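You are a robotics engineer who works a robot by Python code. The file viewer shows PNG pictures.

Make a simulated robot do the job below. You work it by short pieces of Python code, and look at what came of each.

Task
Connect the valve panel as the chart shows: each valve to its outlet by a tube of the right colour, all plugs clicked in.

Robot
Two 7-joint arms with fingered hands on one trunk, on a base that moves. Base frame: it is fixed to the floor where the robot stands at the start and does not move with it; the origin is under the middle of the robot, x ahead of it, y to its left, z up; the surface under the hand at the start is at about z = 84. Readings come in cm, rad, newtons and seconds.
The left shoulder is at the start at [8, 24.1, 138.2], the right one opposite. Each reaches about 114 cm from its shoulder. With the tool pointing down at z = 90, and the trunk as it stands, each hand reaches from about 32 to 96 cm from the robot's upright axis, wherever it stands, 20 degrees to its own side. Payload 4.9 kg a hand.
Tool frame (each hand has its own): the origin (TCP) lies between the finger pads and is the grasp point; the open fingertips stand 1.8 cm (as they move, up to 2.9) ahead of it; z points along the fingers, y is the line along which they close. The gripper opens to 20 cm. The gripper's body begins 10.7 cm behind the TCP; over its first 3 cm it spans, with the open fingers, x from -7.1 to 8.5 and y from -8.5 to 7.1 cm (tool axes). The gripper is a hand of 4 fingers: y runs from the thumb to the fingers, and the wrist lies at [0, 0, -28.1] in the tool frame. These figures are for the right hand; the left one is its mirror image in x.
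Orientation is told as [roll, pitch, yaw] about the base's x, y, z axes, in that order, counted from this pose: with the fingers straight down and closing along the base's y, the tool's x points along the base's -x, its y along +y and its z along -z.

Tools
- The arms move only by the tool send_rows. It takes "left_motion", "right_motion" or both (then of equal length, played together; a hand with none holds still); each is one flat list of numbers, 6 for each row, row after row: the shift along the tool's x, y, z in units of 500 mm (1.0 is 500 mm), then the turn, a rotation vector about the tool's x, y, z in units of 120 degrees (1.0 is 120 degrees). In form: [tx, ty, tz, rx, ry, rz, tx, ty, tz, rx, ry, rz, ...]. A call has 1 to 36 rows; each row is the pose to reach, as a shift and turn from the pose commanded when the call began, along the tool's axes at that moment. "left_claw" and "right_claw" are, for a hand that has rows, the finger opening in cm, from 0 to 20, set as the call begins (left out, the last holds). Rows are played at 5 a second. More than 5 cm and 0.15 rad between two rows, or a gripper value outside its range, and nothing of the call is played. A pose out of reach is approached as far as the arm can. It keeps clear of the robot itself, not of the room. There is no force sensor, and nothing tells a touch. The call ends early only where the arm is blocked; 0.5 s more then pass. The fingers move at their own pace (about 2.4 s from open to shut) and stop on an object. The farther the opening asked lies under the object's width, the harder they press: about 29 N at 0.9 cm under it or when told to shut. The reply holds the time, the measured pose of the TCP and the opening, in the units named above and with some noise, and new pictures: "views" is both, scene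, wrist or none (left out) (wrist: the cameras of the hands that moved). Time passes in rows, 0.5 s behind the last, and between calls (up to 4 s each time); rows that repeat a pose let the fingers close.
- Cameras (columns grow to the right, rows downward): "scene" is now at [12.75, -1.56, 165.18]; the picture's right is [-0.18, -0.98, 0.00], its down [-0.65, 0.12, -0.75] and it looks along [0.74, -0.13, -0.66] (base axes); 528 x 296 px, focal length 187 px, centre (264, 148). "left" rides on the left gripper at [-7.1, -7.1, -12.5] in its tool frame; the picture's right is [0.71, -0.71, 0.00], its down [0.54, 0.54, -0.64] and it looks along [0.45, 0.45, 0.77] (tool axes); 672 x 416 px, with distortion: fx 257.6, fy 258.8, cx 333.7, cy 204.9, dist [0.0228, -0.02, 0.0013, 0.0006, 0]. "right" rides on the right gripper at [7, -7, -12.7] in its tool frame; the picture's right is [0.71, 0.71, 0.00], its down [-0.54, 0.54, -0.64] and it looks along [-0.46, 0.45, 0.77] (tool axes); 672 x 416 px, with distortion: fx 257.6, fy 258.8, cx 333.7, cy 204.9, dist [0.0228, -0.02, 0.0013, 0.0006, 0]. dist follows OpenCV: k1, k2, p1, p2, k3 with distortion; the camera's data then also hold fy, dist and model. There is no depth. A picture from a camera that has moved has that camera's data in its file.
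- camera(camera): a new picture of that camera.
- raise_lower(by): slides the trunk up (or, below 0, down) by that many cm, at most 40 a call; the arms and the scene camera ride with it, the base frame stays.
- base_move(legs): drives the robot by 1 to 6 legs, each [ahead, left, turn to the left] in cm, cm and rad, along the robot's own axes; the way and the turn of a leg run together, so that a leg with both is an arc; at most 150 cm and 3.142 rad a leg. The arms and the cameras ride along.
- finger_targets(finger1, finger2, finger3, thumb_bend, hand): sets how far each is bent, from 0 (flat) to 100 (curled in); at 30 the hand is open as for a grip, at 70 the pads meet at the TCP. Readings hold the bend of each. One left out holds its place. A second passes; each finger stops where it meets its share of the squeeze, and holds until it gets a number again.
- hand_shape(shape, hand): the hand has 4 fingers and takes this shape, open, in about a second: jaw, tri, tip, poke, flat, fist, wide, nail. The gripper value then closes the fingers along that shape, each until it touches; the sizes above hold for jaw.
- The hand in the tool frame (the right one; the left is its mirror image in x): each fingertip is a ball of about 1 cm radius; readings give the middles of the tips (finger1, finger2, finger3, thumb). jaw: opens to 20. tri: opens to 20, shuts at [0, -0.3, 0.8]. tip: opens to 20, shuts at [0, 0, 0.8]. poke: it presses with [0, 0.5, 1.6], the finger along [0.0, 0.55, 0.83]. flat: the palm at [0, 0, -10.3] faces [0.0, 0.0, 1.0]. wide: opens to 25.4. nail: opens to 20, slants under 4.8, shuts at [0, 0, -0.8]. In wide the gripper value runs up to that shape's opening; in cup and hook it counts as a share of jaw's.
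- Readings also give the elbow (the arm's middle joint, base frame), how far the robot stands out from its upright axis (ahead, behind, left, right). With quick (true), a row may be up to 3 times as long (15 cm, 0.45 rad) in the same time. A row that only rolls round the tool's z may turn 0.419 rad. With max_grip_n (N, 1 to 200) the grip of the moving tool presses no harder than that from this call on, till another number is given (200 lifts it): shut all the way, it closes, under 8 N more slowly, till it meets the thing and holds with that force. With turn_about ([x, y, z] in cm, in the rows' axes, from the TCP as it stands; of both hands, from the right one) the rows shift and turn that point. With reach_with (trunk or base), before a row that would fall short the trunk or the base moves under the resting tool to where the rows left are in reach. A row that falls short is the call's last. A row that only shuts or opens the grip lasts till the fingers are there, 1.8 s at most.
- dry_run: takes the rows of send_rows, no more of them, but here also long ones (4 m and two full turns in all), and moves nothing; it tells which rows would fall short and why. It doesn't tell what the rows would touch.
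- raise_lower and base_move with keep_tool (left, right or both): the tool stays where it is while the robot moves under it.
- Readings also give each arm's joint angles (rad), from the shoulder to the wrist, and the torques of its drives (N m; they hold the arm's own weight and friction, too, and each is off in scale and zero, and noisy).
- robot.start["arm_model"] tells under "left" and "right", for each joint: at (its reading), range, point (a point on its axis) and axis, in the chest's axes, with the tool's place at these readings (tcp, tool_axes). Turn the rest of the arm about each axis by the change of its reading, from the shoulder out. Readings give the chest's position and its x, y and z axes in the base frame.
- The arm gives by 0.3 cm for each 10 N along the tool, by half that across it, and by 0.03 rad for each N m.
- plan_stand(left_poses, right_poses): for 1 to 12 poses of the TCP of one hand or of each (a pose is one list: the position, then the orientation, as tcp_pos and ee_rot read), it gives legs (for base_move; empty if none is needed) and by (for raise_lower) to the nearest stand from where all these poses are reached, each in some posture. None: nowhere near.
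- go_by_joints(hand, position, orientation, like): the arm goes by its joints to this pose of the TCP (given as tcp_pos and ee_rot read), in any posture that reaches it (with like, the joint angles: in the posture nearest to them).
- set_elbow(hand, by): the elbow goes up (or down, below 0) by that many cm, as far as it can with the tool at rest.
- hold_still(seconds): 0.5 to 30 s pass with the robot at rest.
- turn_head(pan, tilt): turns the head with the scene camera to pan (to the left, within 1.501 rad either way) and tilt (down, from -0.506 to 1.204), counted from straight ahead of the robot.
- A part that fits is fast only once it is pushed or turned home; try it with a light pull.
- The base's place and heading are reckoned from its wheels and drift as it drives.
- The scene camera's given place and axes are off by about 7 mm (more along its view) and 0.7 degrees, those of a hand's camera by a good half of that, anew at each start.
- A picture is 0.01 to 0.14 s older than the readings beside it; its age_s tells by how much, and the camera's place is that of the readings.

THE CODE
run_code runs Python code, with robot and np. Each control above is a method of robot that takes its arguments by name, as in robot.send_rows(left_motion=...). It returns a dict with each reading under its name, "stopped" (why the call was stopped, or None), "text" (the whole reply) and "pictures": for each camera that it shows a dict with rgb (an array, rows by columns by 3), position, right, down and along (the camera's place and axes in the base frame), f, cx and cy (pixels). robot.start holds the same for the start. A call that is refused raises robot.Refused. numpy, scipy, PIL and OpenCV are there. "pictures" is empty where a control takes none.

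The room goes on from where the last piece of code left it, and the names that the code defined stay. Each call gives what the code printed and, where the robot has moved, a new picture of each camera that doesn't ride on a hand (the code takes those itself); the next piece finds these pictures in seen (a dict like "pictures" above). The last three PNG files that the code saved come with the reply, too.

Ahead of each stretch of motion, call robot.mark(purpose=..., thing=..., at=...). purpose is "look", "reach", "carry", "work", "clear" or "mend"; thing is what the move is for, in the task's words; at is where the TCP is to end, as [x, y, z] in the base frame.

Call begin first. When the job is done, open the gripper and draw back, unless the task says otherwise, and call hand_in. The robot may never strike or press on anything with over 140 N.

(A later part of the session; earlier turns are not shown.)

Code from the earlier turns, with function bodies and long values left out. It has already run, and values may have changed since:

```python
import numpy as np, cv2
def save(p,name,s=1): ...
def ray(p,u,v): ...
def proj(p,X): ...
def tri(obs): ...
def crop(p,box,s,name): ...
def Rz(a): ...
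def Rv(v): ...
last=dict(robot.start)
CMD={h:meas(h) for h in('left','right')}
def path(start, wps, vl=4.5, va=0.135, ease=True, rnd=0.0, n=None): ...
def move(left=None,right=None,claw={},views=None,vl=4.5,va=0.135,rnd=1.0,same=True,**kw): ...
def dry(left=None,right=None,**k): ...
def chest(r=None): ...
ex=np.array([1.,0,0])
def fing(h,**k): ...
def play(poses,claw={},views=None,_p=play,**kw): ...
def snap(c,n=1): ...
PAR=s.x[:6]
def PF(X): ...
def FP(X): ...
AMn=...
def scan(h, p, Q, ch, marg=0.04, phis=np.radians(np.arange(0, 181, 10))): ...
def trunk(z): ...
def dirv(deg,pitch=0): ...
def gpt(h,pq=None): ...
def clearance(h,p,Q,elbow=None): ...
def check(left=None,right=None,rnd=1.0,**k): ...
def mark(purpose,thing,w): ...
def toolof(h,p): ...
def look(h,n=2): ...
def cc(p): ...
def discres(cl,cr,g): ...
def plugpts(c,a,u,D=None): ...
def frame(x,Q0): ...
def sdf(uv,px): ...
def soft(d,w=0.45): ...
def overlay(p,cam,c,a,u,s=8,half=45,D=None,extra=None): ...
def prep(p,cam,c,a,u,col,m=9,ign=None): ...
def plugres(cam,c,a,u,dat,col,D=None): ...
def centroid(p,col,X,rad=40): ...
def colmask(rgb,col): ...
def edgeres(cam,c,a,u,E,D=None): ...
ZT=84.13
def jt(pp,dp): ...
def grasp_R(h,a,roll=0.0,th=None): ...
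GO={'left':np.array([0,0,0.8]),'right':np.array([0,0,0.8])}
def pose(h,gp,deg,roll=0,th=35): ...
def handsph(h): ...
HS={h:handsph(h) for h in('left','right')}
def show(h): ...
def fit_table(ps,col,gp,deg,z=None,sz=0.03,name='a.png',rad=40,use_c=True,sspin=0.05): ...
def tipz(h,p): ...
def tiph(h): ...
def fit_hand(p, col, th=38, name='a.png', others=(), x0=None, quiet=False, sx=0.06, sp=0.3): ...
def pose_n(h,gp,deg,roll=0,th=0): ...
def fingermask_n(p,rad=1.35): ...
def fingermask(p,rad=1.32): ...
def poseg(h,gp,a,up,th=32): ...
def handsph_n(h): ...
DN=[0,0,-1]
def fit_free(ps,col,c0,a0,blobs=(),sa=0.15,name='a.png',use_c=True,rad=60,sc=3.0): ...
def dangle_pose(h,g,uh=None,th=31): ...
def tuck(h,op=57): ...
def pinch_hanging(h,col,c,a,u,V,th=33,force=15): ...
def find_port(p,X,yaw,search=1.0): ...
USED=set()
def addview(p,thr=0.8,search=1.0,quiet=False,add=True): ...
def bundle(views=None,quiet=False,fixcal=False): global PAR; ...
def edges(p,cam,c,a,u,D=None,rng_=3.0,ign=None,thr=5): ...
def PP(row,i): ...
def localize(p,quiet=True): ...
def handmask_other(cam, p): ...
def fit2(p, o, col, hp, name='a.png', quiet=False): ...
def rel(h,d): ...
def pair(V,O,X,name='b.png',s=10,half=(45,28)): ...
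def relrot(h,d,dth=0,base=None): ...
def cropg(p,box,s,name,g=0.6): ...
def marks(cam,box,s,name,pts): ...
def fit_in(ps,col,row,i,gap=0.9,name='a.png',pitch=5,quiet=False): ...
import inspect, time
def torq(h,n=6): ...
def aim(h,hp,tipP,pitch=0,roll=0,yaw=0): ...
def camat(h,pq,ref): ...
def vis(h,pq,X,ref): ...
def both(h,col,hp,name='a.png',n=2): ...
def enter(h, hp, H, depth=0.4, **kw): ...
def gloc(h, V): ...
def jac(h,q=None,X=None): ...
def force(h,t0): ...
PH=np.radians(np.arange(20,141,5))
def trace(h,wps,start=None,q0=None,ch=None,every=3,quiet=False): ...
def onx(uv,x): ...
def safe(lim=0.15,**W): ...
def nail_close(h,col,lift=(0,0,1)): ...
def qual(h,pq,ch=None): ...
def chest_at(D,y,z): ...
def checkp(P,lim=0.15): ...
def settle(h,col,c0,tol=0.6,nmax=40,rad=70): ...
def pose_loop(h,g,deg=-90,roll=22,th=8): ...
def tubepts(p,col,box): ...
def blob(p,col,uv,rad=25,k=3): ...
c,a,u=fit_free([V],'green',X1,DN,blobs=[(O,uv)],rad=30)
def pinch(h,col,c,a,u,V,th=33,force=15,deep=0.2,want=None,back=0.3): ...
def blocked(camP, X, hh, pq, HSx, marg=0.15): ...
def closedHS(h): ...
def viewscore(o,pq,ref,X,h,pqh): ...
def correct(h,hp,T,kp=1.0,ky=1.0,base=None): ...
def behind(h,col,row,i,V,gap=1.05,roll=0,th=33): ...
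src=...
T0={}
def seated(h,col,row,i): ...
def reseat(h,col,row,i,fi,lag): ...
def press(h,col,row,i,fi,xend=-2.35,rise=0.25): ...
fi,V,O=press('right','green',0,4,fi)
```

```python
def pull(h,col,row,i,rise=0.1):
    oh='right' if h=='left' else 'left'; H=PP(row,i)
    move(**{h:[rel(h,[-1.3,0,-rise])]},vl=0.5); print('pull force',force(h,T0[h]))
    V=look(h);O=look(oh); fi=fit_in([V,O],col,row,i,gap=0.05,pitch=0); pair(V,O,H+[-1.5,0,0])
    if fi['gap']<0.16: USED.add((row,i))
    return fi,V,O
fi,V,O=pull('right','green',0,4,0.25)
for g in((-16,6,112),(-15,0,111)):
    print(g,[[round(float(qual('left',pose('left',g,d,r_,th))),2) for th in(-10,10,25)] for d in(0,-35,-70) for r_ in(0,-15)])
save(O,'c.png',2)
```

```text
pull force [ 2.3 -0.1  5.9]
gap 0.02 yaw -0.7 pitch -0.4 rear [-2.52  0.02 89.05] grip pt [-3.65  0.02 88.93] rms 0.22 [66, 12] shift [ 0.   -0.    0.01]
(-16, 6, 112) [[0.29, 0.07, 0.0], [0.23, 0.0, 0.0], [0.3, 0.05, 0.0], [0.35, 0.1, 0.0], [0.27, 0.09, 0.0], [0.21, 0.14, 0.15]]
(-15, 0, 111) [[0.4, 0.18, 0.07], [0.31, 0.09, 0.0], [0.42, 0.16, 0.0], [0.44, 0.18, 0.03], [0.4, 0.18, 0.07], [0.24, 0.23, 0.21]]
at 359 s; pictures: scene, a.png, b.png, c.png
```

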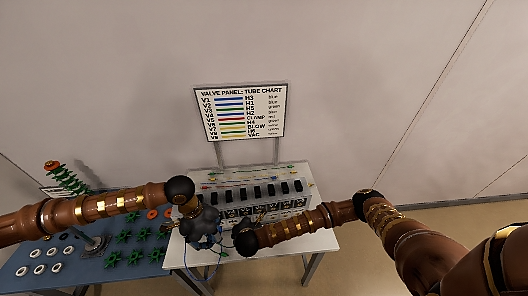

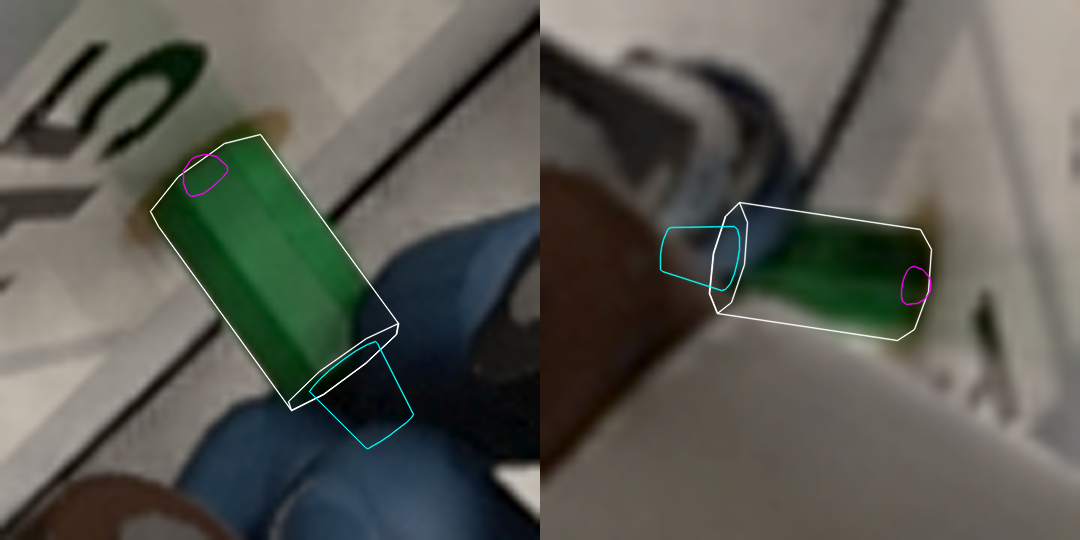

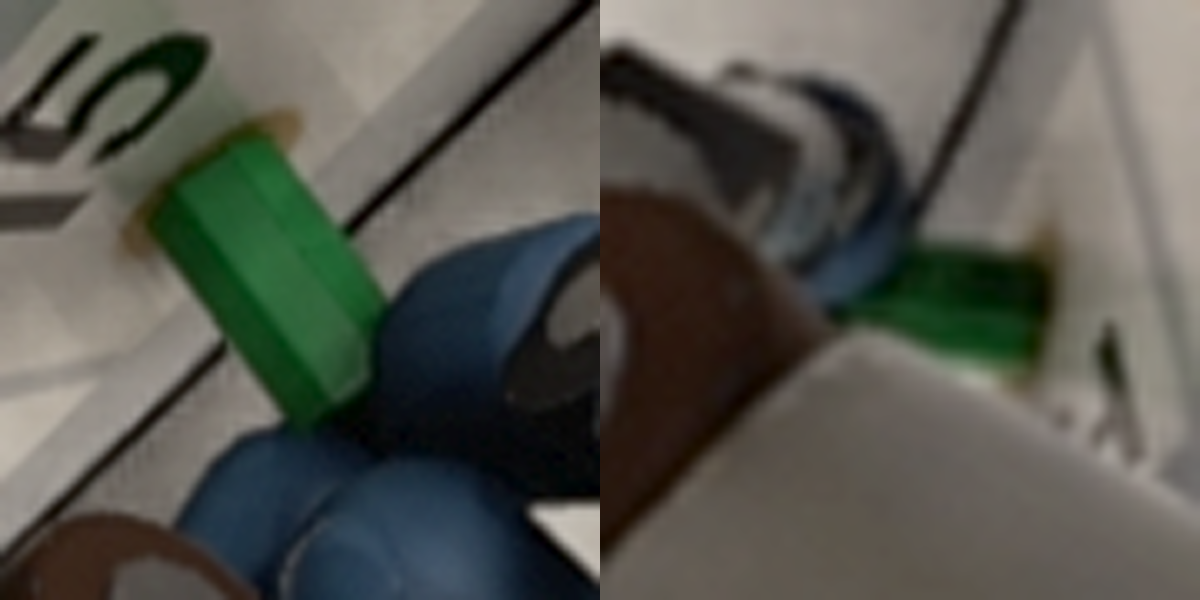

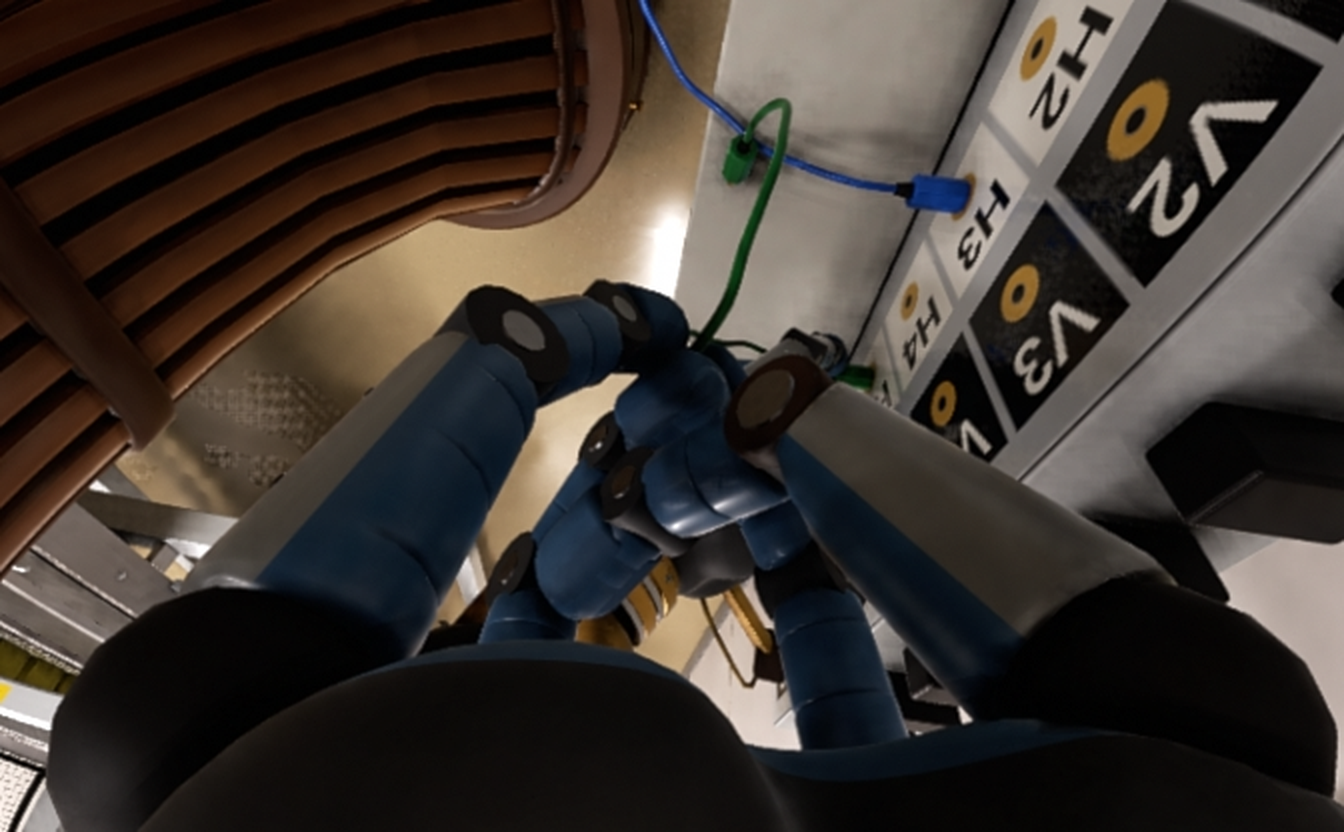

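```python
wr=[rel('right',[-0.5,-0.5,4.5]),poseg('right',(-10,-10,96),dirv(0,-35),Rv(ex*np.radians(45))@np.array([0.57,0,0.82]),33),dangle_pose('right',(-15,-16,91))]
wl=[pose('left',(-15,10,111),25,0,-10),pose('left',(-15,4,111.5),-25,0,-8),pose('left',(-15,0,111.5),-65,0,-5)]
pr_=path(CMD['right'],wr,3.0,0.135,rnd=1.0); pl_=path(CMD['left'],wl,2.5,0.135,rnd=1.0); pl_=[CMD['left']]*5+pl_
trace('right',wr,every=60); trace('left',wl,every=60); assert checkp({'left':pl_,'right':pr_})
mark('clear','green tube, plug in H5',wr); fing('right',finger1=62,finger3=62); play({'left':pl_,'right':pr_},max_grip_n=30)
time.sleep(2); V=look('right',1); O=look('left',1); save(V,'a.png',2); save(O,'b.png',2)
```

```text
0 70 [ 0.62  0.94 -2.1   2.06  0.2  -1.55 -1.45] [ 20 130]
  18 70 [ 1.73  0.86 -2.19  1.85  1.77 -1.04 -1.54] [ 20 120]
right rows 19 max jump 0.15 margin 0.14 bad []
  0 90 [ 0.9   1.39 -1.9   2.28  1.36 -1.34 -0.94] [ 50 140]
  15 90 [ 0.42  1.46 -1.76  2.23  1.43 -1.56 -2.46] [ 65 140]
left rows 16 max jump 0.11 margin 0.26 bad []
left 21 rows {} unreach []
right 21 rows {'panel': 2.7, 'valves': 5.4, 'table': 5.4} unreach []
hands gap 3.5 max grip dist 26.8
right [62.0, 81.0, 62.0, 100.0] [[3.05, -0.11, 0.81], [-0.01, -0.54, -1.61], [-2.94, -0.07, 0.79], [0.09, 3.3, -5.32]] 6.12
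at 366 s; pictures: scene, a.png, b.png
```

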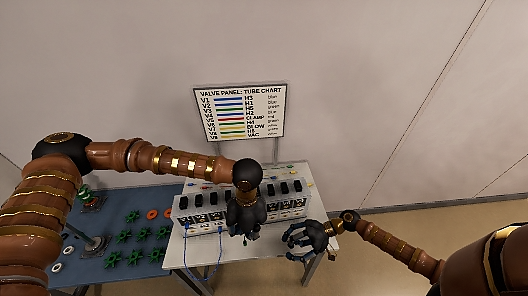

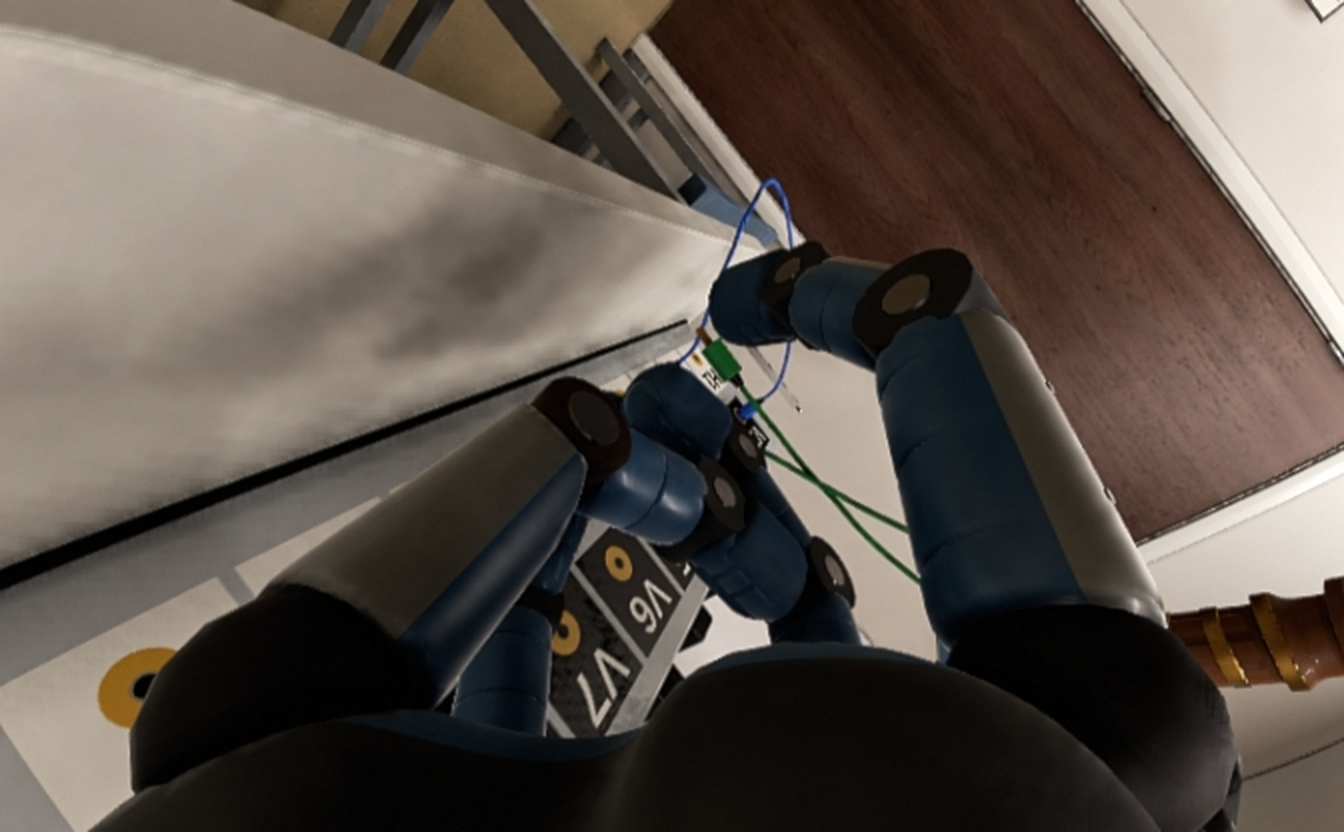

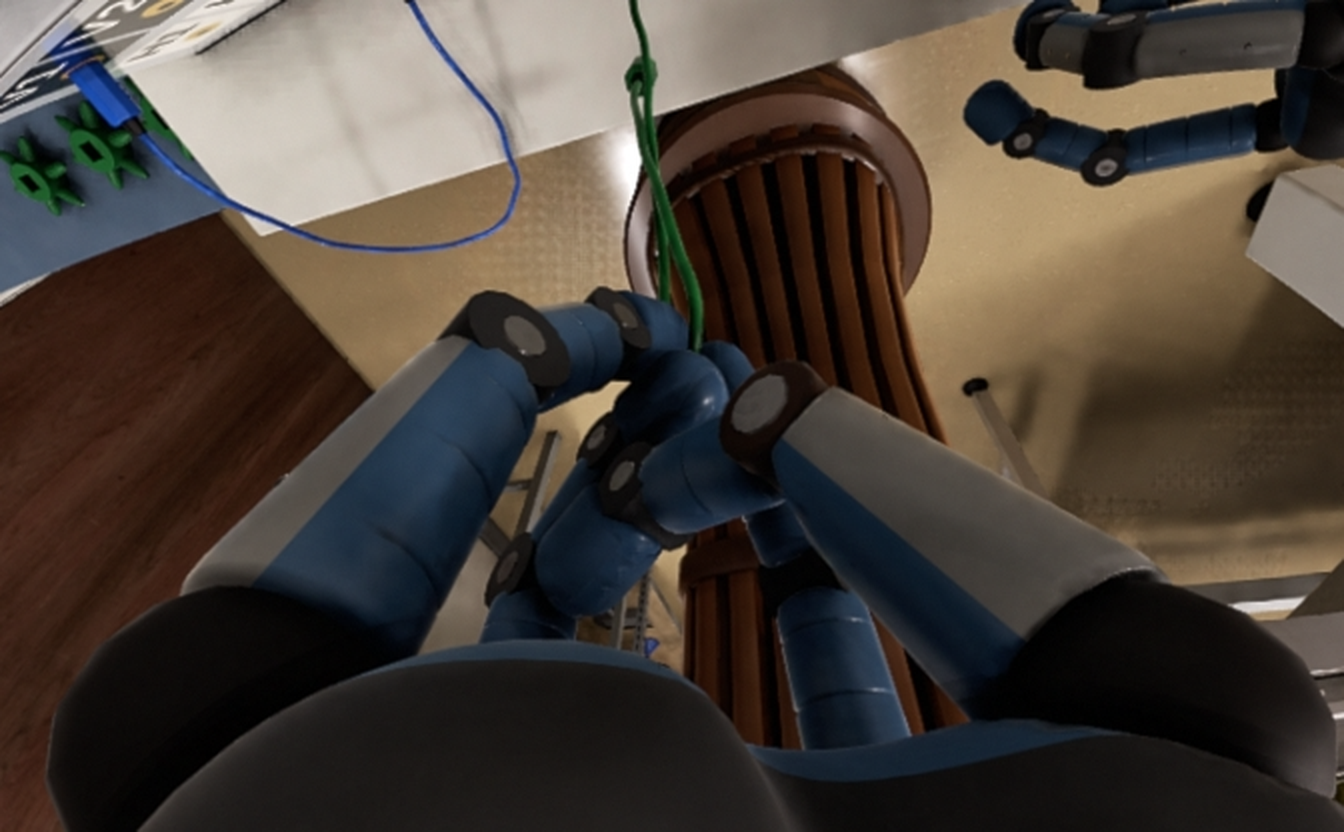

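```python
from scipy.ndimage import map_coordinates
def facet(p,cam,c,a,u,ign=None,quiet=False):
    # c,a,u in the frame of cam; returns u turned onto a flat, found from the shading of the facets
    w=cam['position']-c; w-=a*(w@a); w/=np.linalg.norm(w); s=np.cross(a,w); xs=np.arange(-0.6,0.601,0.02); ts=np.linspace(-0.95,0.95,15)
    X=c+ts[:,None,None]*a+xs[None,:,None]*s+np.sqrt(0.74**2-xs**2)[None,:,None]*w; uv=proj(cam,X.reshape(-1,3))
    g=np.log(p['rgb'].astype(float)+6); I=np.stack([map_coordinates(g[...,k],[uv[:,1]-.5,uv[:,0]-.5],order=1) for k in range(3)],1).reshape(len(ts),len(xs),3)
    ok=np.ones(len(ts),bool) if ign is None else ~ign(uv).reshape(len(ts),-1).any(1)
    if ok.sum()<3: ok[-4:]=True
    P=I[ok].mean(0); sc=[]; sp=np.radians(np.arange(0,45,1.5)); px=np.linalg.norm(uv[0]-uv[len(xs)-1])/1.2
    for q in sp:
        an=q+np.pi/8+np.pi/4*np.arange(-4,4); e=0.774*np.sin(an[np.abs(an)<np.pi/2]); e=e[np.abs(e)<0.66]
        A=np.c_[np.ones(len(xs)),np.tanh((xs[:,None]-e[None])*px/0.9)]; sc.append(((A@np.linalg.lstsq(A,P,rcond=None)[0]-P)**2).mean())
    sc=np.array(sc); q=sp[sc.argmin()]; u2=np.cos(q)*w+np.sin(q)*s; d=np.degrees(np.arctan2(np.cross(u,u2)@a,u@u2)); d=(d+22.5)%45-22.5
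    if not quiet: print('facet: turn %.1f contrast %.1f rows %d'%(d,np.median(sc)/sc.min(),ok.sum()))
    return Rv(a*np.radians(d))@u,np.median(sc)/sc.min()
V=look('right',2); O=look('left',2); cropg(O,(280,0,370,90),8,'b.png')
b1=blob(V,'green',np.array([361,180]),20,5); b2=blob(O,'green',np.array([320,38]),20,9); X1,e=tri([(cc(V),*b1),(cc(O),*b2)]); X1=PF(X1); print(X1,e)
w=[dangle_pose('right',X1+[-0.6,-3.8,0.3],uh=dirv(-100))]; safe(right=w); mark('reach','green tube, hanging plug',[dangle_pose('right',X1)]); move(right=w,vl=3,max_grip_n=15)
V=look('right',3); O=look('left',2); uv=blob(O,'green',proj(cc(O),FP(X1))[0],20,9)
c,a,u=fit_free([V],'green',X1,DN,blobs=[(O,uv)],rad=30); RP=Rz(PAR[2]); u2,ct_=facet(V,cc(V),FP(c),RP@a,RP@u,fingermask(V)); u2=u2@RP; save(V,'c.png',2)
```

```text
[-10.53   1.52  91.6 ] [array([-0.6,  0.3]), array([0. , 0.9])]
right 5 rows {'panel': 4.1, 'table': 5.9} unreach [] end [ 30 100]
hands gap 10.7 max grip dist 25.6
Traceback (most recent call last):
  File "code146", line 20, in <module>
    c,a,u=fit_free([V],'green',X1,DN,blobs=[(O,uv)],rad=30); RP=Rz(PAR[2]); u2,ct_=facet(V,cc(V),FP(c),RP@a,RP@u,fingermask(V)); u2=u2@RP; save(V,'c.png',2)
          ~~~~~~~~^^^^^^^^^^^^^^^^^^^^^^^^^^^^^^^^^^^^^^^^^
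  File "code71", line 13, in fit_free
    x=least_squares(lambda x:np.concatenate([plugres(cam,x[:3],*frame(x,Q0),d,col) for cam,d in zip(cams,dats)]+[pr(x)]),x,x_scale=xs,max_nfev=15).x
      ~~~~~~~~~~~~~^^^^^^^^^^^^^^^^^^^^^^^^^^^^^^^^^^^^^^^^^^^^^^^^^^^^^^^^^^^^^^^^^^^^^^^^^^^^^^^^^^^^^^^^^^^^^^^^^^^^^^^^^^^^^^^^^^^^^^^^^^^^^^^
  File "code71", line 13, in <lambda>
    x=least_squares(lambda x:np.concatenate([plugres(cam,x[:3],*frame(x,Q0),d,col) for cam,d in zip(cams,dats)]+[pr(x)]),x,x_scale=xs,max_nfev=15).x
                                                                                                                 ~~^^^
  File "code71", line 7, in <lambda>
    pr=lambda x:np.concatenate([(x[:3]-cp)/sc,[x[3]/sa,x[4]/sa,(x[5]-sp0)/0.5]]+[(proj(cc(p),x[:3])[0]-uv)/0.8 for p,uv in blobs])
                                                                                  ~~~~~~~~~~~~~~~~~~~~^~~
TypeError: unsupported operand type(s) for -: 'float' and 'NoneType'
at 368 s; pictures: scene, b.png
```

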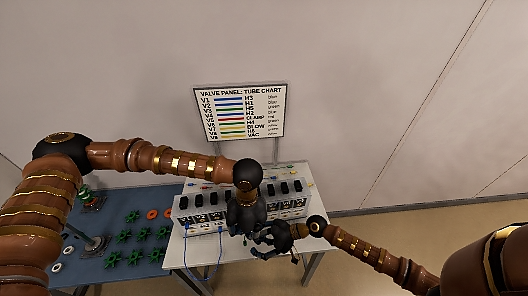

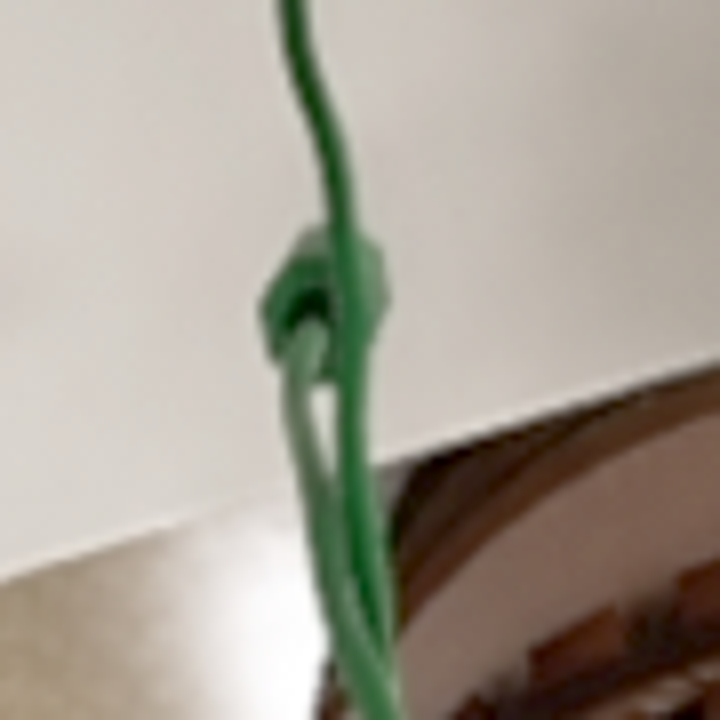

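```python
save(V,'c.png',2); cropg(O,(240,0,460,190),5,'b.png')
c,a,u=fit_free([V],'green',X1,DN,rad=30,sc=0.4); RP=Rz(PAR[2]); u2,ct_=facet(V,cc(V),FP(c),RP@a,RP@u,fingermask(V)); u2=u2@RP; print(u2)
```

```text
green [-10.54   1.44  91.5 ] a [-0.04 -0.03 -1.  ] u [-0.81 -0.58  0.05] rms 0.3 n 104 sd [0.19 0.04 0.03] [ 0.4  2.3 18.8]
facet: turn 0.4 contrast 1.2 rows 4
[-0.82 -0.58  0.05]
at 368 s; pictures: c.png, b.png, a.png
```

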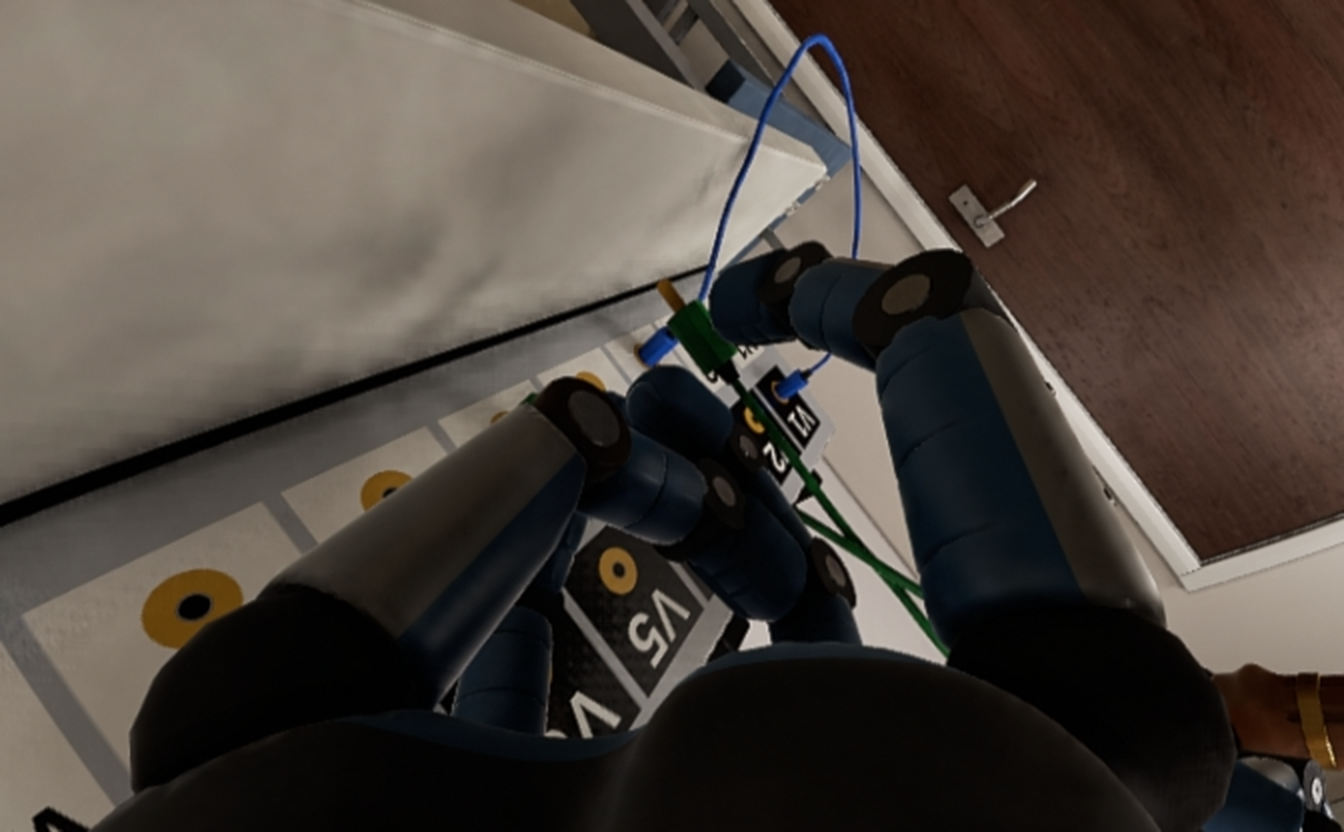

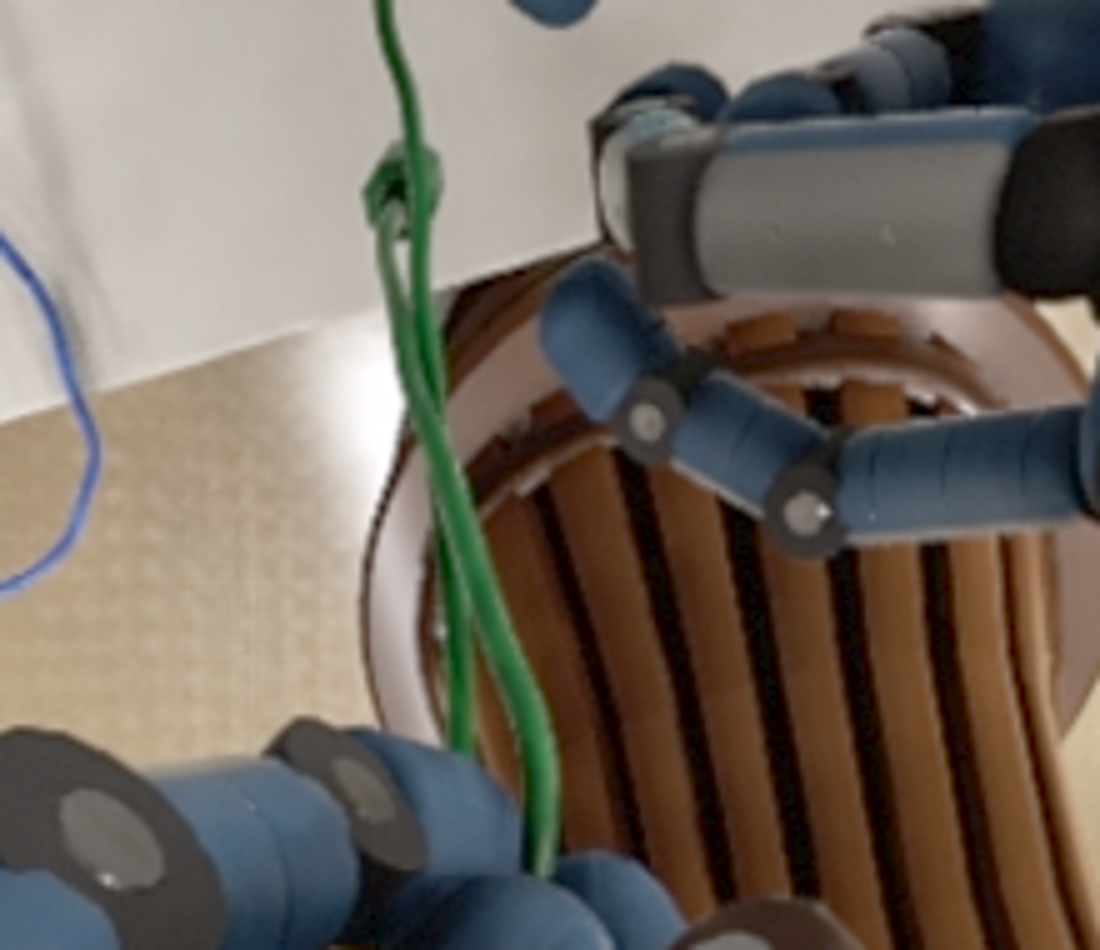

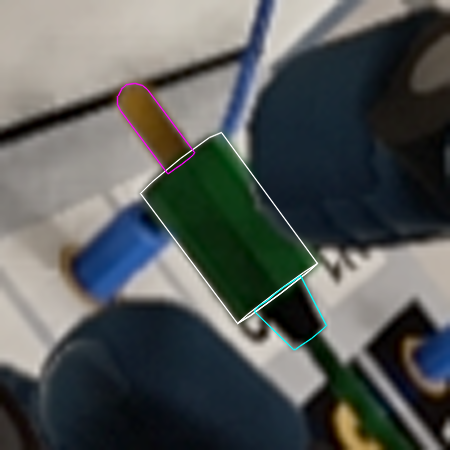

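```python
wl=[pose('left',(-20,9,109),-50,0,-10)]; wr=[dangle_pose('right',(-18.5,-1.5,90.5))]
trace('left',wl,every=60); safe(left=wl,right=wr)
mark('mend','green tube, hanging plug',wl)
pl_=path(CMD['left'],wl,1.3,0.135); pr_=path(CMD['right'],wr,1.3,0.135,n=len(pl_)); play({'left':pl_,'right':pr_})
time.sleep(3.5); V=look('right',2); O=look('left',2); save(V,'a.png',2); save(O,'b.png',2)
```

```text
0 95 [ 0.44  1.53 -1.81  2.26  1.45 -1.48 -2.4 ] [ 65 140]
  3 95 [ 0.59  1.5  -1.89  2.38  1.43 -1.5  -2.21] [ 70 140]
left rows 4 max jump 0.08 margin 0.19 bad []
left 4 rows {} unreach [] end [ 70 120]
right 4 rows {'panel': 5.2, 'table': 5.3} unreach [] end [ 30 100]
hands gap 11.2 max grip dist 21.9
right off by [0.28 0.14 0.07] [-0.    0.01  0.  ]
at 375 s; pictures: scene, a.png, b.png
```

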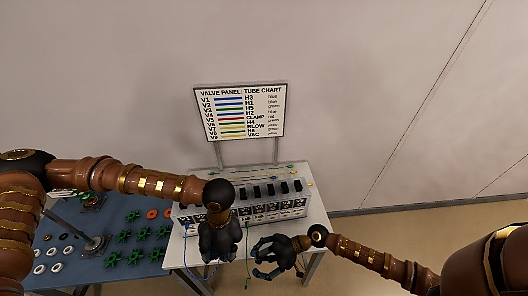

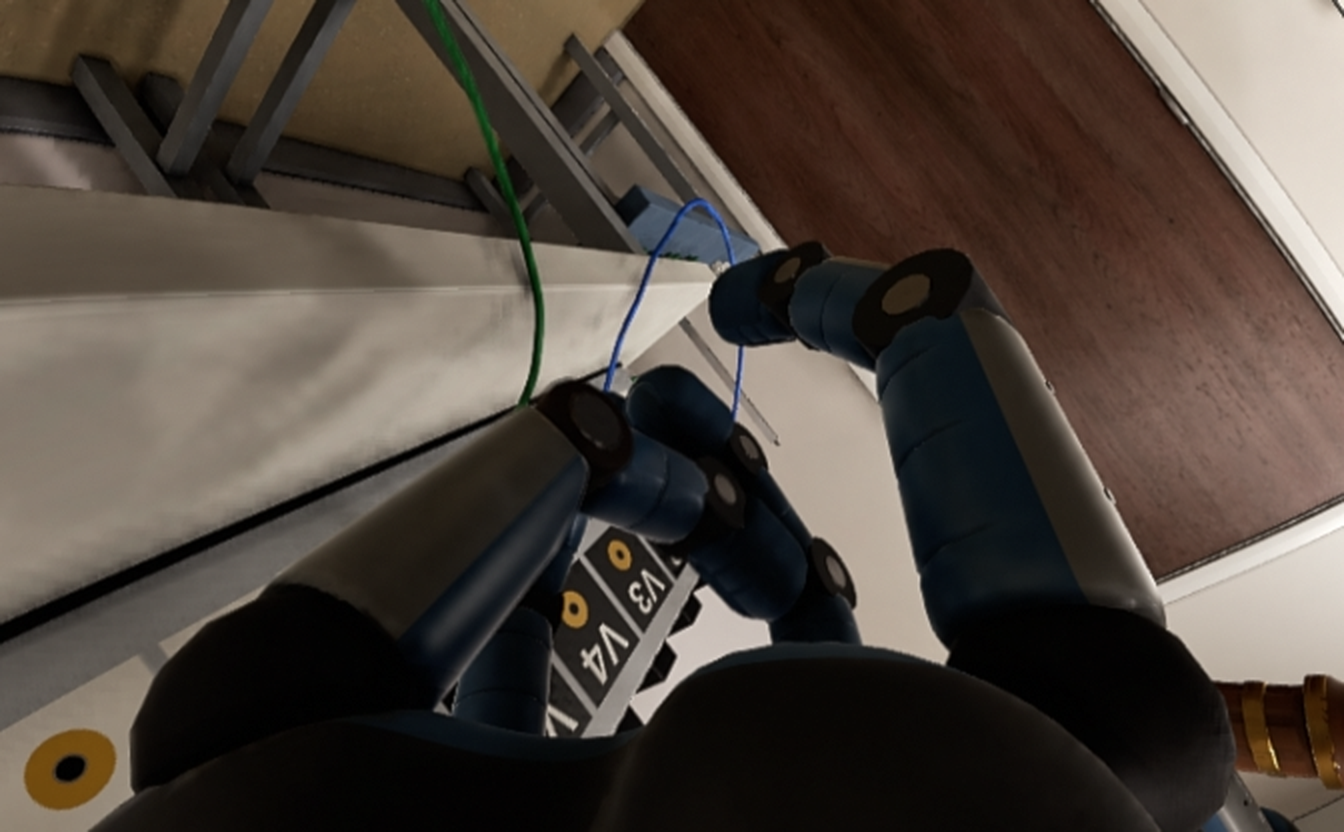

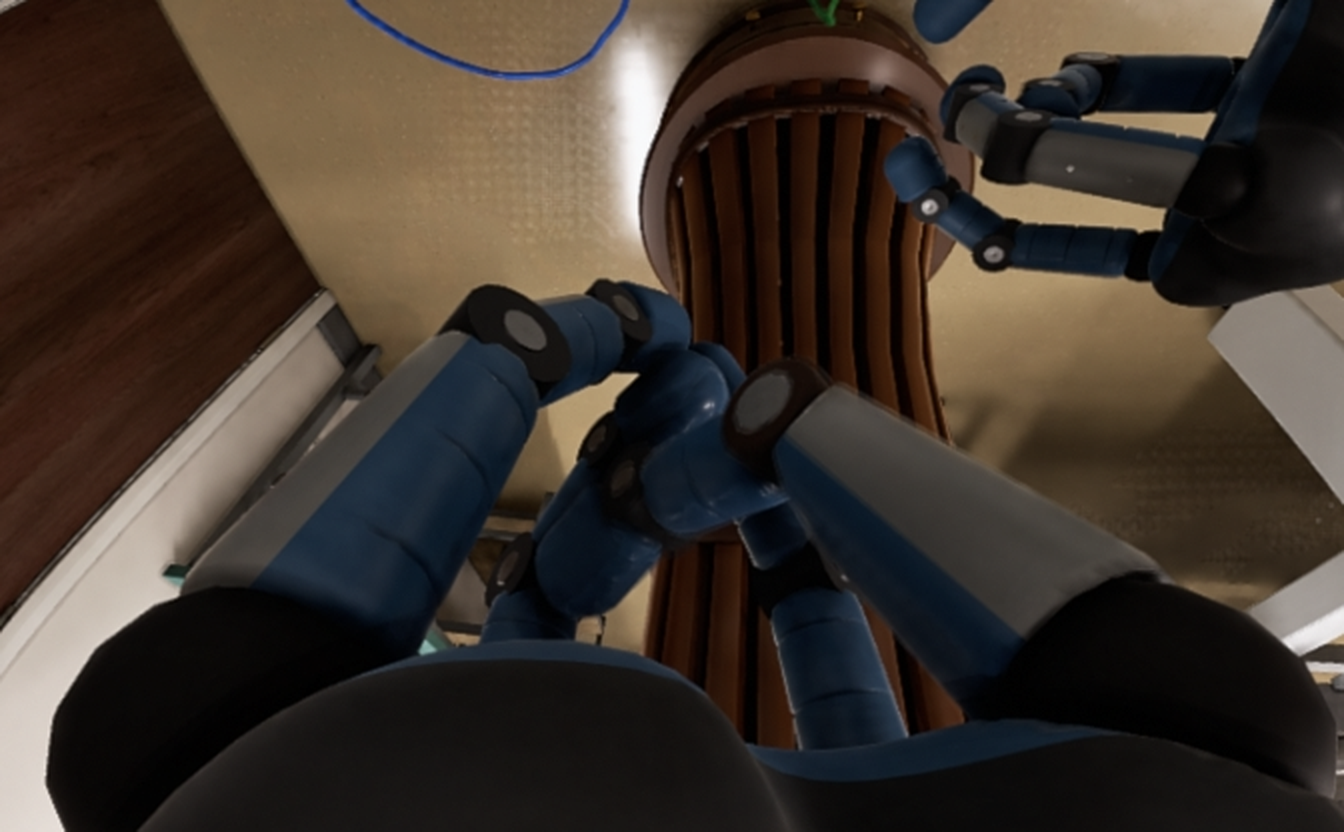

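```python
S=snap('scene',3); crop(S,(215,215,285,296),11,'a.png'); cropg(O,(370,0,450,40),10,'b.png')
print({k:v for k,v in last.items() if 'stand' in k or 'out' in k})
for zc in(150,140,130,120):
    ch=chest_at(57.2,0.3,zc)
    print(zc,[[round(float(qual(h,dangle_pose(h,(-19,0,49),uh=dirv(s*d)),ch)),2) for d in(80,95,110,130)] for h,s in(('left',1),('right',-1))])
cam=cc(V)
for uv in((215,0),(240,60),(262,115),(270,155),(262,203)): print([PF(o+d*(y-PF(o)[1])/(d@RP)[1]).round(1) for o,d in[ray(cam,*uv)] for y in(0,2)])
```

```text
{"left joints allow a turn about the tool's z of": [0.698, -5.236], "right joints allow a turn about the tool's z of": [4.189, -1.745], 'stands out': [55.7, 30.0, 53.1, 63.8]}
150 [[0.0, 0.0, 0.0, 0.0], [0.0, 0.0, 0.0, 0.0]]
140 [[0.64, 0.6, 0.85, 0.41], [0.66, 0.64, 0.85, 0.35]]
130 [[0.69, 0.85, 0.75, 0.64], [0.71, 0.85, 0.74, 0.63]]
120 [[0.65, 0.76, 0.64, 0.52], [0.66, 0.75, 0.64, 0.52]]
[array([-19.1,   0. ,  75.3]), array([-18.4,   2. ,  73.4])]
[array([-17.8,   0. ,  79.3]), array([-16.9,   2. ,  77.9])]
[array([-16.6,  -0. ,  83.1]), array([-15.5,   2. ,  82.1])]
[array([-15. ,   0. ,  85.6]), array([-13.8,   2. ,  84.8])]
[array([-11.6,   0. ,  87.8]), array([-10. ,   2. ,  87.3])]
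at 378 s; pictures: a.png, b.png
```

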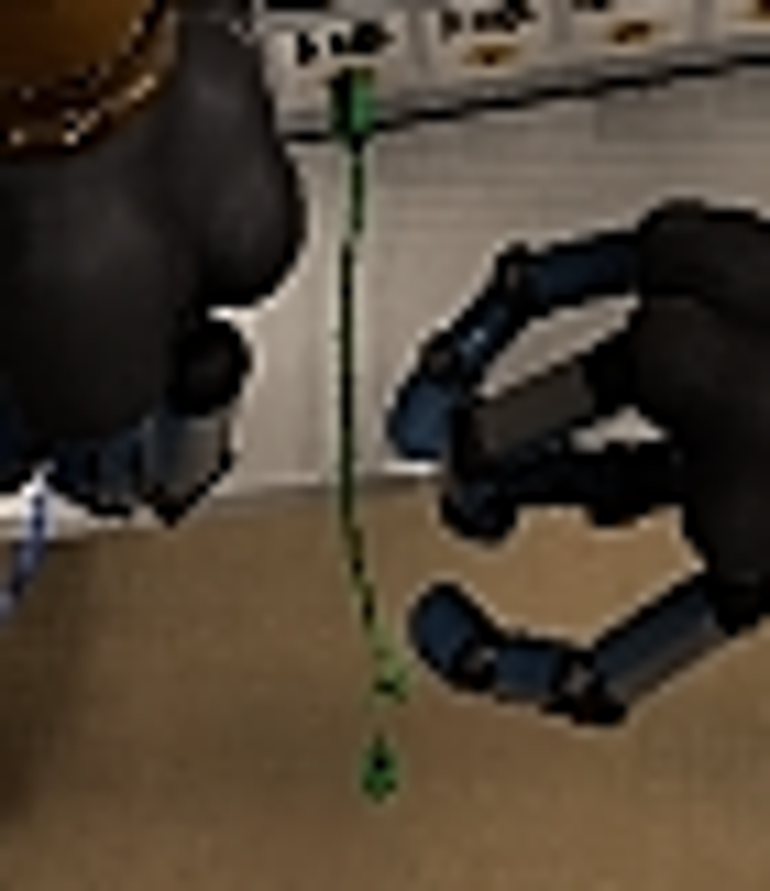

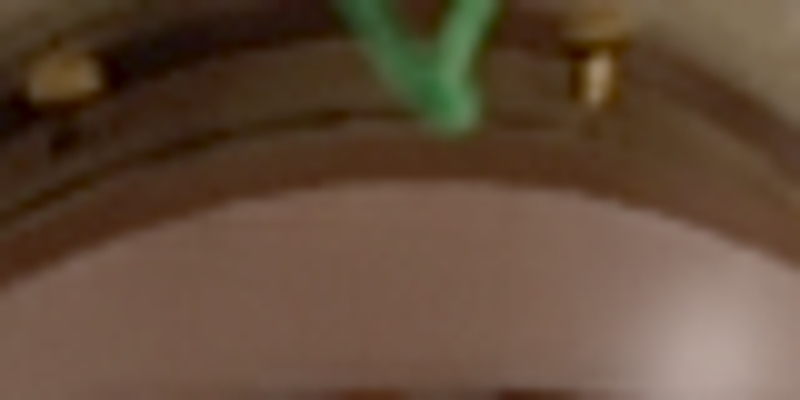

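```python
def q2(h,pq,ch):
    s=scan(h,*pq,ch,marg=0.02,phis=np.radians([40,60,80,100,120])); m=AMn[h]
    return max([np.minimum(o[1]-m['lo'],m['hi']-o[1]).min() for o in s],default=0)
sets={'insR':[('right',pose('right',PP(r,i)+[-4,0,0],0,0,33)) for r,i in((1,8),(0,8),(1,6),(0,6),(1,5),(1,3),(1,2))],
      'insL':[('left',pose('left',PP(r,i)+[-4,0,0],0,0,33)) for r,i in((1,1),(0,0),(0,3),(1,4),(1,6),(0,7),(0,5))],
      'fork':[('right',pose('right',g,-90,0,th)) for g,th in(((19,-37,85),15),((25,-26,85),15),((28,-18,85),15),((30,-30,85),15),((25,-42,85),25))],
      'rake':[('right',pose('right',(37.4,-31.8,85),0,0,33))]}
for D in(57,53,49):
    for zc in(130,138,146,154):
        ch=chest_at(D,0.3,zc); print(D,zc,{k:[round(float(q2(h,pq,ch)),2) for h,pq in v] for k,v in sets.items()})
```

```text
57 130 {'insR': [0.0, 0.04, 0.0, 0.09, 0.08, 0.28, 0.37], 'insL': [0.0, 0.04, 0.15, 0.17, 0.38, 0.45, 0.34], 'fork': [0.56, 0.55, 0.54, 0.57, 0.5], 'rake': [0.68]}
57 138 {'insR': [0.03, 0.15, 0.08, 0.2, 0.15, 0.34, 0.43], 'insL': [0.05, 0.16, 0.26, 0.23, 0.43, 0.51, 0.44], 'fork': [0.65, 0.64, 0.63, 0.67, 0.59], 'rake': [0.64]}
57 146 {'insR': [0.15, 0.3, 0.19, 0.34, 0.25, 0.44, 0.49], 'insL': [0.16, 0.31, 0.4, 0.33, 0.5, 0.47, 0.44], 'fork': [0.6, 0.66, 0.49, 0.37, 0.66], 'rake': [0.62]}
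57 154 {'insR': [0.29, 0.47, 0.33, 0.26, 0.39, 0.43, 0.42], 'insL': [0.3, 0.48, 0.34, 0.44, 0.43, 0.56, 0.51], 'fork': [0.7, 0.51, 0.0, 0.0, 0.37], 'rake': [0.43]}
53 130 {'insR': [0.0, 0.0, 0.0, 0.0, 0.0, 0.21, 0.32], 'insL': [0.0, 0.0, 0.07, 0.09, 0.33, 0.4, 0.28], 'fork': [0.55, 0.54, 0.53, 0.56, 0.47], 'rake': [0.67]}
53 138 {'insR': [0.0, 0.08, 0.0, 0.12, 0.07, 0.28, 0.38], 'insL': [0.0, 0.08, 0.19, 0.16, 0.38, 0.47, 0.38], 'fork': [0.62, 0.62, 0.62, 0.65, 0.56], 'rake': [0.61]}
53 146 {'insR': [0.07, 0.23, 0.12, 0.25, 0.18, 0.37, 0.44], 'insL': [0.08, 0.24, 0.33, 0.26, 0.45, 0.44, 0.39], 'fork': [0.57, 0.62, 0.66, 0.67, 0.62], 'rake': [0.58]}
53 154 {'insR': [0.22, 0.41, 0.26, 0.28, 0.32, 0.37, 0.39], 'insL': [0.24, 0.42, 0.25, 0.38, 0.39, 0.51, 0.46], 'fork': [0.66, 0.69, 0.5, 0.4, 0.67], 'rake': [0.57]}
49 130 {'insR': [0.0, 0.0, 0.0, 0.0, 0.0, 0.15, 0.28], 'insL': [0.0, 0.0, 0.0, 0.02, 0.28, 0.39, 0.22], 'fork': [0.54, 0.53, 0.52, 0.55, 0.45], 'rake': [0.68]}
49 138 {'insR': [0.0, 0.0, 0.0, 0.06, 0.0, 0.22, 0.35], 'insL': [0.0, 0.0, 0.12, 0.09, 0.34, 0.42, 0.32], 'fork': [0.6, 0.61, 0.6, 0.64, 0.54], 'rake': [0.68]}
49 146 {'insR': [0.0, 0.17, 0.05, 0.21, 0.12, 0.32, 0.39], 'insL': [0.0, 0.18, 0.25, 0.2, 0.39, 0.43, 0.33], 'fork': [0.53, 0.59, 0.62, 0.63, 0.58], 'rake': [0.67]}
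49 154 {'insR': [0.16, 0.36, 0.21, 0.31, 0.26, 0.32, 0.37], 'insL': [0.17, 0.36, 0.16, 0.33, 0.37, 0.46, 0.41], 'fork': [0.62, 0.64, 0.67, 0.71, 0.61], 'rake': [0.64]}
at 378 s; pictures: none, as the robot has not moved
```

```python
REF={'left':O,'right':V}
def handgap(pl,pr):
    A=pl[0]+HS['left'][:,:3]@pl[1].T;B=pr[0]+HS['right'][:,:3]@pr[1].T
    return (np.linalg.norm(A[:,None]-B[None],axis=2)-HS['left'][:,3][:,None]-HS['right'][:,3][None]).min()
def observer(o,row,i,ref=None,ch=None,xs=(-9,-12,-15),dys=(18,21,24),zs=(101,105,109),ds=(-20,0,20),ths=(10,22,33),show_=3):
    h='right' if o=='left' else 'left'; s=1 if o=='left' else -1; H=PP(row,i); pqh=pose(h,H+[-4.5,0,0],0,0,33); pq2=pose(h,H+[-3,0,0],0,0,33); res=[]; ch=ch or chest(); ref=ref or REF[o]
    for gx in xs:
      for dy in dys:
        for gz in zs:
          for d in ds:
            for th in ths:
              pq=pose(o,(gx,H[1]+s*dy,gz),s*d,0,th); v=viewscore(o,pq,ref,H+[-1.5,0,0],h,pqh)
              if not v or v[0]<0.1 or not viewscore(o,pq,ref,H+[-0.3,0,0],h,pq2): continue
              g=handgap(*((pq,pqh) if o=='left' else (pqh,pq)))
              if g<3 or min(clearance(o,*pq).values())<2: continue
              ca=PF(camat(h,pqh,REF[h])['position'])-H; cb=v[2]-H; ang=np.degrees(np.arccos(ca@cb/np.linalg.norm(ca)/np.linalg.norm(cb)))
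              res.append((min(v[0],0.7)*4-v[1]*0.12+min(ang,70)*0.03-abs(d)*0.01-abs(th-33)*0.01,pq,(gx,round(float(H[1]+s*dy),1),gz),s*d,th,round(float(v[0]),2),round(v[1]),round(ang),round(float(g),1)))
    res.sort(key=lambda r:-r[0]); out=[]
    for r in res:
        q=q2(o,r[1],ch)
        if q>0.14:
            out.append(r); print(r[2:],round(float(q),2))
            if len(out)>=show_: break
    return out[0][1]
ch=chest_at(57.2,0.3,143.5); obs=observer('left',1,2,ch=ch)
print([round(float(qual('right',dangle_pose('right',(-19,0,49),uh=dirv(-d)),ch)),2) for d in(80,95,110,130)])
```

```text
((-9, 30.8, 101), -20, 10, 1.27, 29, 75, 3.9) 0.18
((-9, 33.8, 101), -20, 10, 1.24, 31, 78, 6.8) 0.2
((-9, 30.8, 105), -20, 10, 1.32, 31, 70, 3.6) 0.15
[0.0, 0.57, 0.66, 0.2]
at 378 s; pictures: none, as the robot has not moved
```

```python
def clearance(h,p,Q,elbow=None,_c=clearance):
    o=_c(h,p,Q,elbow); c=PF(p+HS[h][:,:3]@Q.T); r=HS[h][:,3]
    xf=-14.5+0.062*c[:,1]; d=np.c_[np.maximum(0,xf-c[:,0]),np.maximum(0,np.maximum(-40.8-c[:,1],c[:,1]-120)),np.maximum(0,np.maximum(c[:,2]-ZT,76-c[:,2]))]
    o['table']=(np.linalg.norm(d,axis=1)-r).min(); return o
dz=141-last['chest position'][2]
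wl=[pose('left',(-9,33.8,101-dz),-20,0,10)]; wr=[dangle_pose('right',(-27,-11,91),uh=dirv(-100))]
safe(left=wl,right=wr); mark('mend','green tube, hanging plug',[dangle_pose('right',(-19,0,49))]); move(left=wl,right=wr)
trunk(141); CMD['left']=look('left',3)['tool']; CMD['right']=look('right',3)['tool']
wr=[dangle_pose('right',(-26,-10,68),uh=dirv(-100)),dangle_pose('right',(-21,-7,50.5),uh=dirv(-100))]
safe(right=wr); dry(right=wr)
```

```text
left 8 rows {} unreach [] end [ 50 120]
right 8 rows {'table': 5.6} unreach [] end [ 30  50]
hands gap 15.0 max grip dist 52.6
left off by [-5.35 -1.82 -0.1 ] [ 0.08  0.01 -0.11]
right off by [ 3.15 -0.15  0.05] [-0.    0.    0.04]
chest [39.92, 62.41, 141.16]
right 9 rows {'table': 2.4} unreach [] end [ 30  90]
hands gap 37.1 max grip dist 63.3
right hand would fall short: row 1, 2, 3, 4, 5, 6, 7, 8 (row 1: joint 1, 3 at its end (1 is at the shoulder); short by 1.1 cm and 0.017 rad; another posture of the arm reaches the last pose; with reach_with the robot looks for a place from which the rows are in reach)
right fingertips at the last pose, as now bent (base frame): [[57.7, 33.7, 50.4], [57.4, 30.0, 51.1], [61.0, 28.6, 50.3], [56.4, 29.2, 56.3]]
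at 382 s; pictures: scene
```

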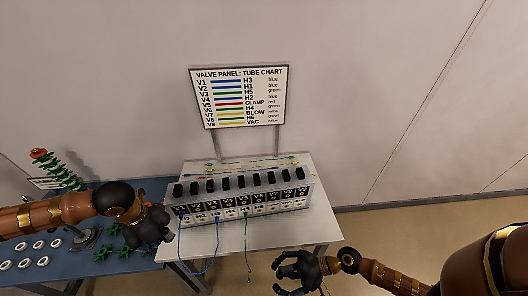

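```python
show('right'); show('left')
for s in scan('right',*CMD['right'],chest(),marg=-0.01,phis=PH)[:12]: print(round(s[0]),s[1].round(2))
for wr in([dangle_pose('right',(-25,-8,70),uh=dirv(-100)),dangle_pose('right',(-21,-7,50.5),uh=dirv(-100))],
          [dangle_pose('right',(-25,-6,80),uh=dirv(-103)),dangle_pose('right',(-24,-6,68),uh=dirv(-103)),dangle_pose('right',(-21,-7,50.5),uh=dirv(-100))]):
    check(right=wr); dry(right=wr)
```

```text
right grip [-24.77  -8.65  82.38] q [ 1.86  0.98 -2.56  2.12  1.56 -0.65 -1.35] elbow [-56.87 -58.41 113.28] tips [[3.0, -0.02, 0.86], [0.1, -0.48, -1.52], [-3.0, 0.0, 0.83], [0.01, 3.35, -5.3]]
left grip [-11.42  28.52 101.16] q [ 1.25  1.59 -1.92  2.45  1.23 -1.27 -2.37] elbow [-32.31  65.54 140.78] tips [[-0.89, -0.12, 0.67], [0.01, -0.58, -1.5], [0.73, -0.04, 0.53], [0.01, 3.27, -5.28]]
20 [-0.18 -0.56  0.31  2.11  1.19 -1.53 -1.54]
25 [-0.31 -0.58  0.37  2.11  1.23 -1.46 -1.51]
30 [-0.43 -0.61  0.42  2.11  1.26 -1.38 -1.48]
35 [-0.54 -0.64  0.47  2.11  1.29 -1.31 -1.46]
40 [-0.65 -0.68  0.5   2.11  1.32 -1.23 -1.44]
45 [-0.75 -0.71  0.53  2.11  1.36 -1.15 -1.42]
50 [-0.84 -0.75  0.55  2.11  1.39 -1.08 -1.4 ]
55 [-0.93 -0.79  0.57  2.11  1.42 -1.   -1.39]
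60 [-1.02 -0.83  0.58  2.11  1.45 -0.92 -1.37]
65 [-1.1  -0.87  0.59  2.11  1.48 -0.84 -1.36]
80 [ 1.82  0.99 -2.56  2.11  1.58 -0.61 -1.35]
85 [ 1.74  1.03 -2.57  2.11  1.63 -0.53 -1.35]
right 9 rows {'table': 2.3} unreach [] end [ 30  90]
hands gap 36.8 max grip dist 63.3
right hand would fall short: row 1, 2, 3, 4, 5, 6, 7, 8 (row 1: joint 1, 3 at its end (1 is at the shoulder); short by 1.1 cm and 0.017 rad; another posture of the arm reaches the last pose; with reach_with the robot looks for a place from which the rows are in reach)
right fingertips at the last pose, as now bent (base frame): [[57.7, 33.7, 50.4], [57.4, 30.0, 51.1], [61.0, 28.6, 50.3], [56.4, 29.2, 56.3]]
right 9 rows {'table': 2.5} unreach [] end [ 30  90]
hands gap 35.4 max grip dist 63.3
right hand would fall short: row 1, 2, 3, 4, 5, 6, 7, 8, 9 (row 1: joint 1, 3 at its end (1 is at the shoulder); short by 2.0 cm and 0.052 rad; another posture of the arm reaches the last pose; with reach_with the robot looks for a place from which the rows are in reach)
right fingertips at the last pose, as now bent (base frame): [[57.7, 33.7, 50.4], [57.4, 30.0, 51.1], [61.0, 28.6, 50.3], [56.4, 29.2, 56.3]]
at 382 s; pictures: scene
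```

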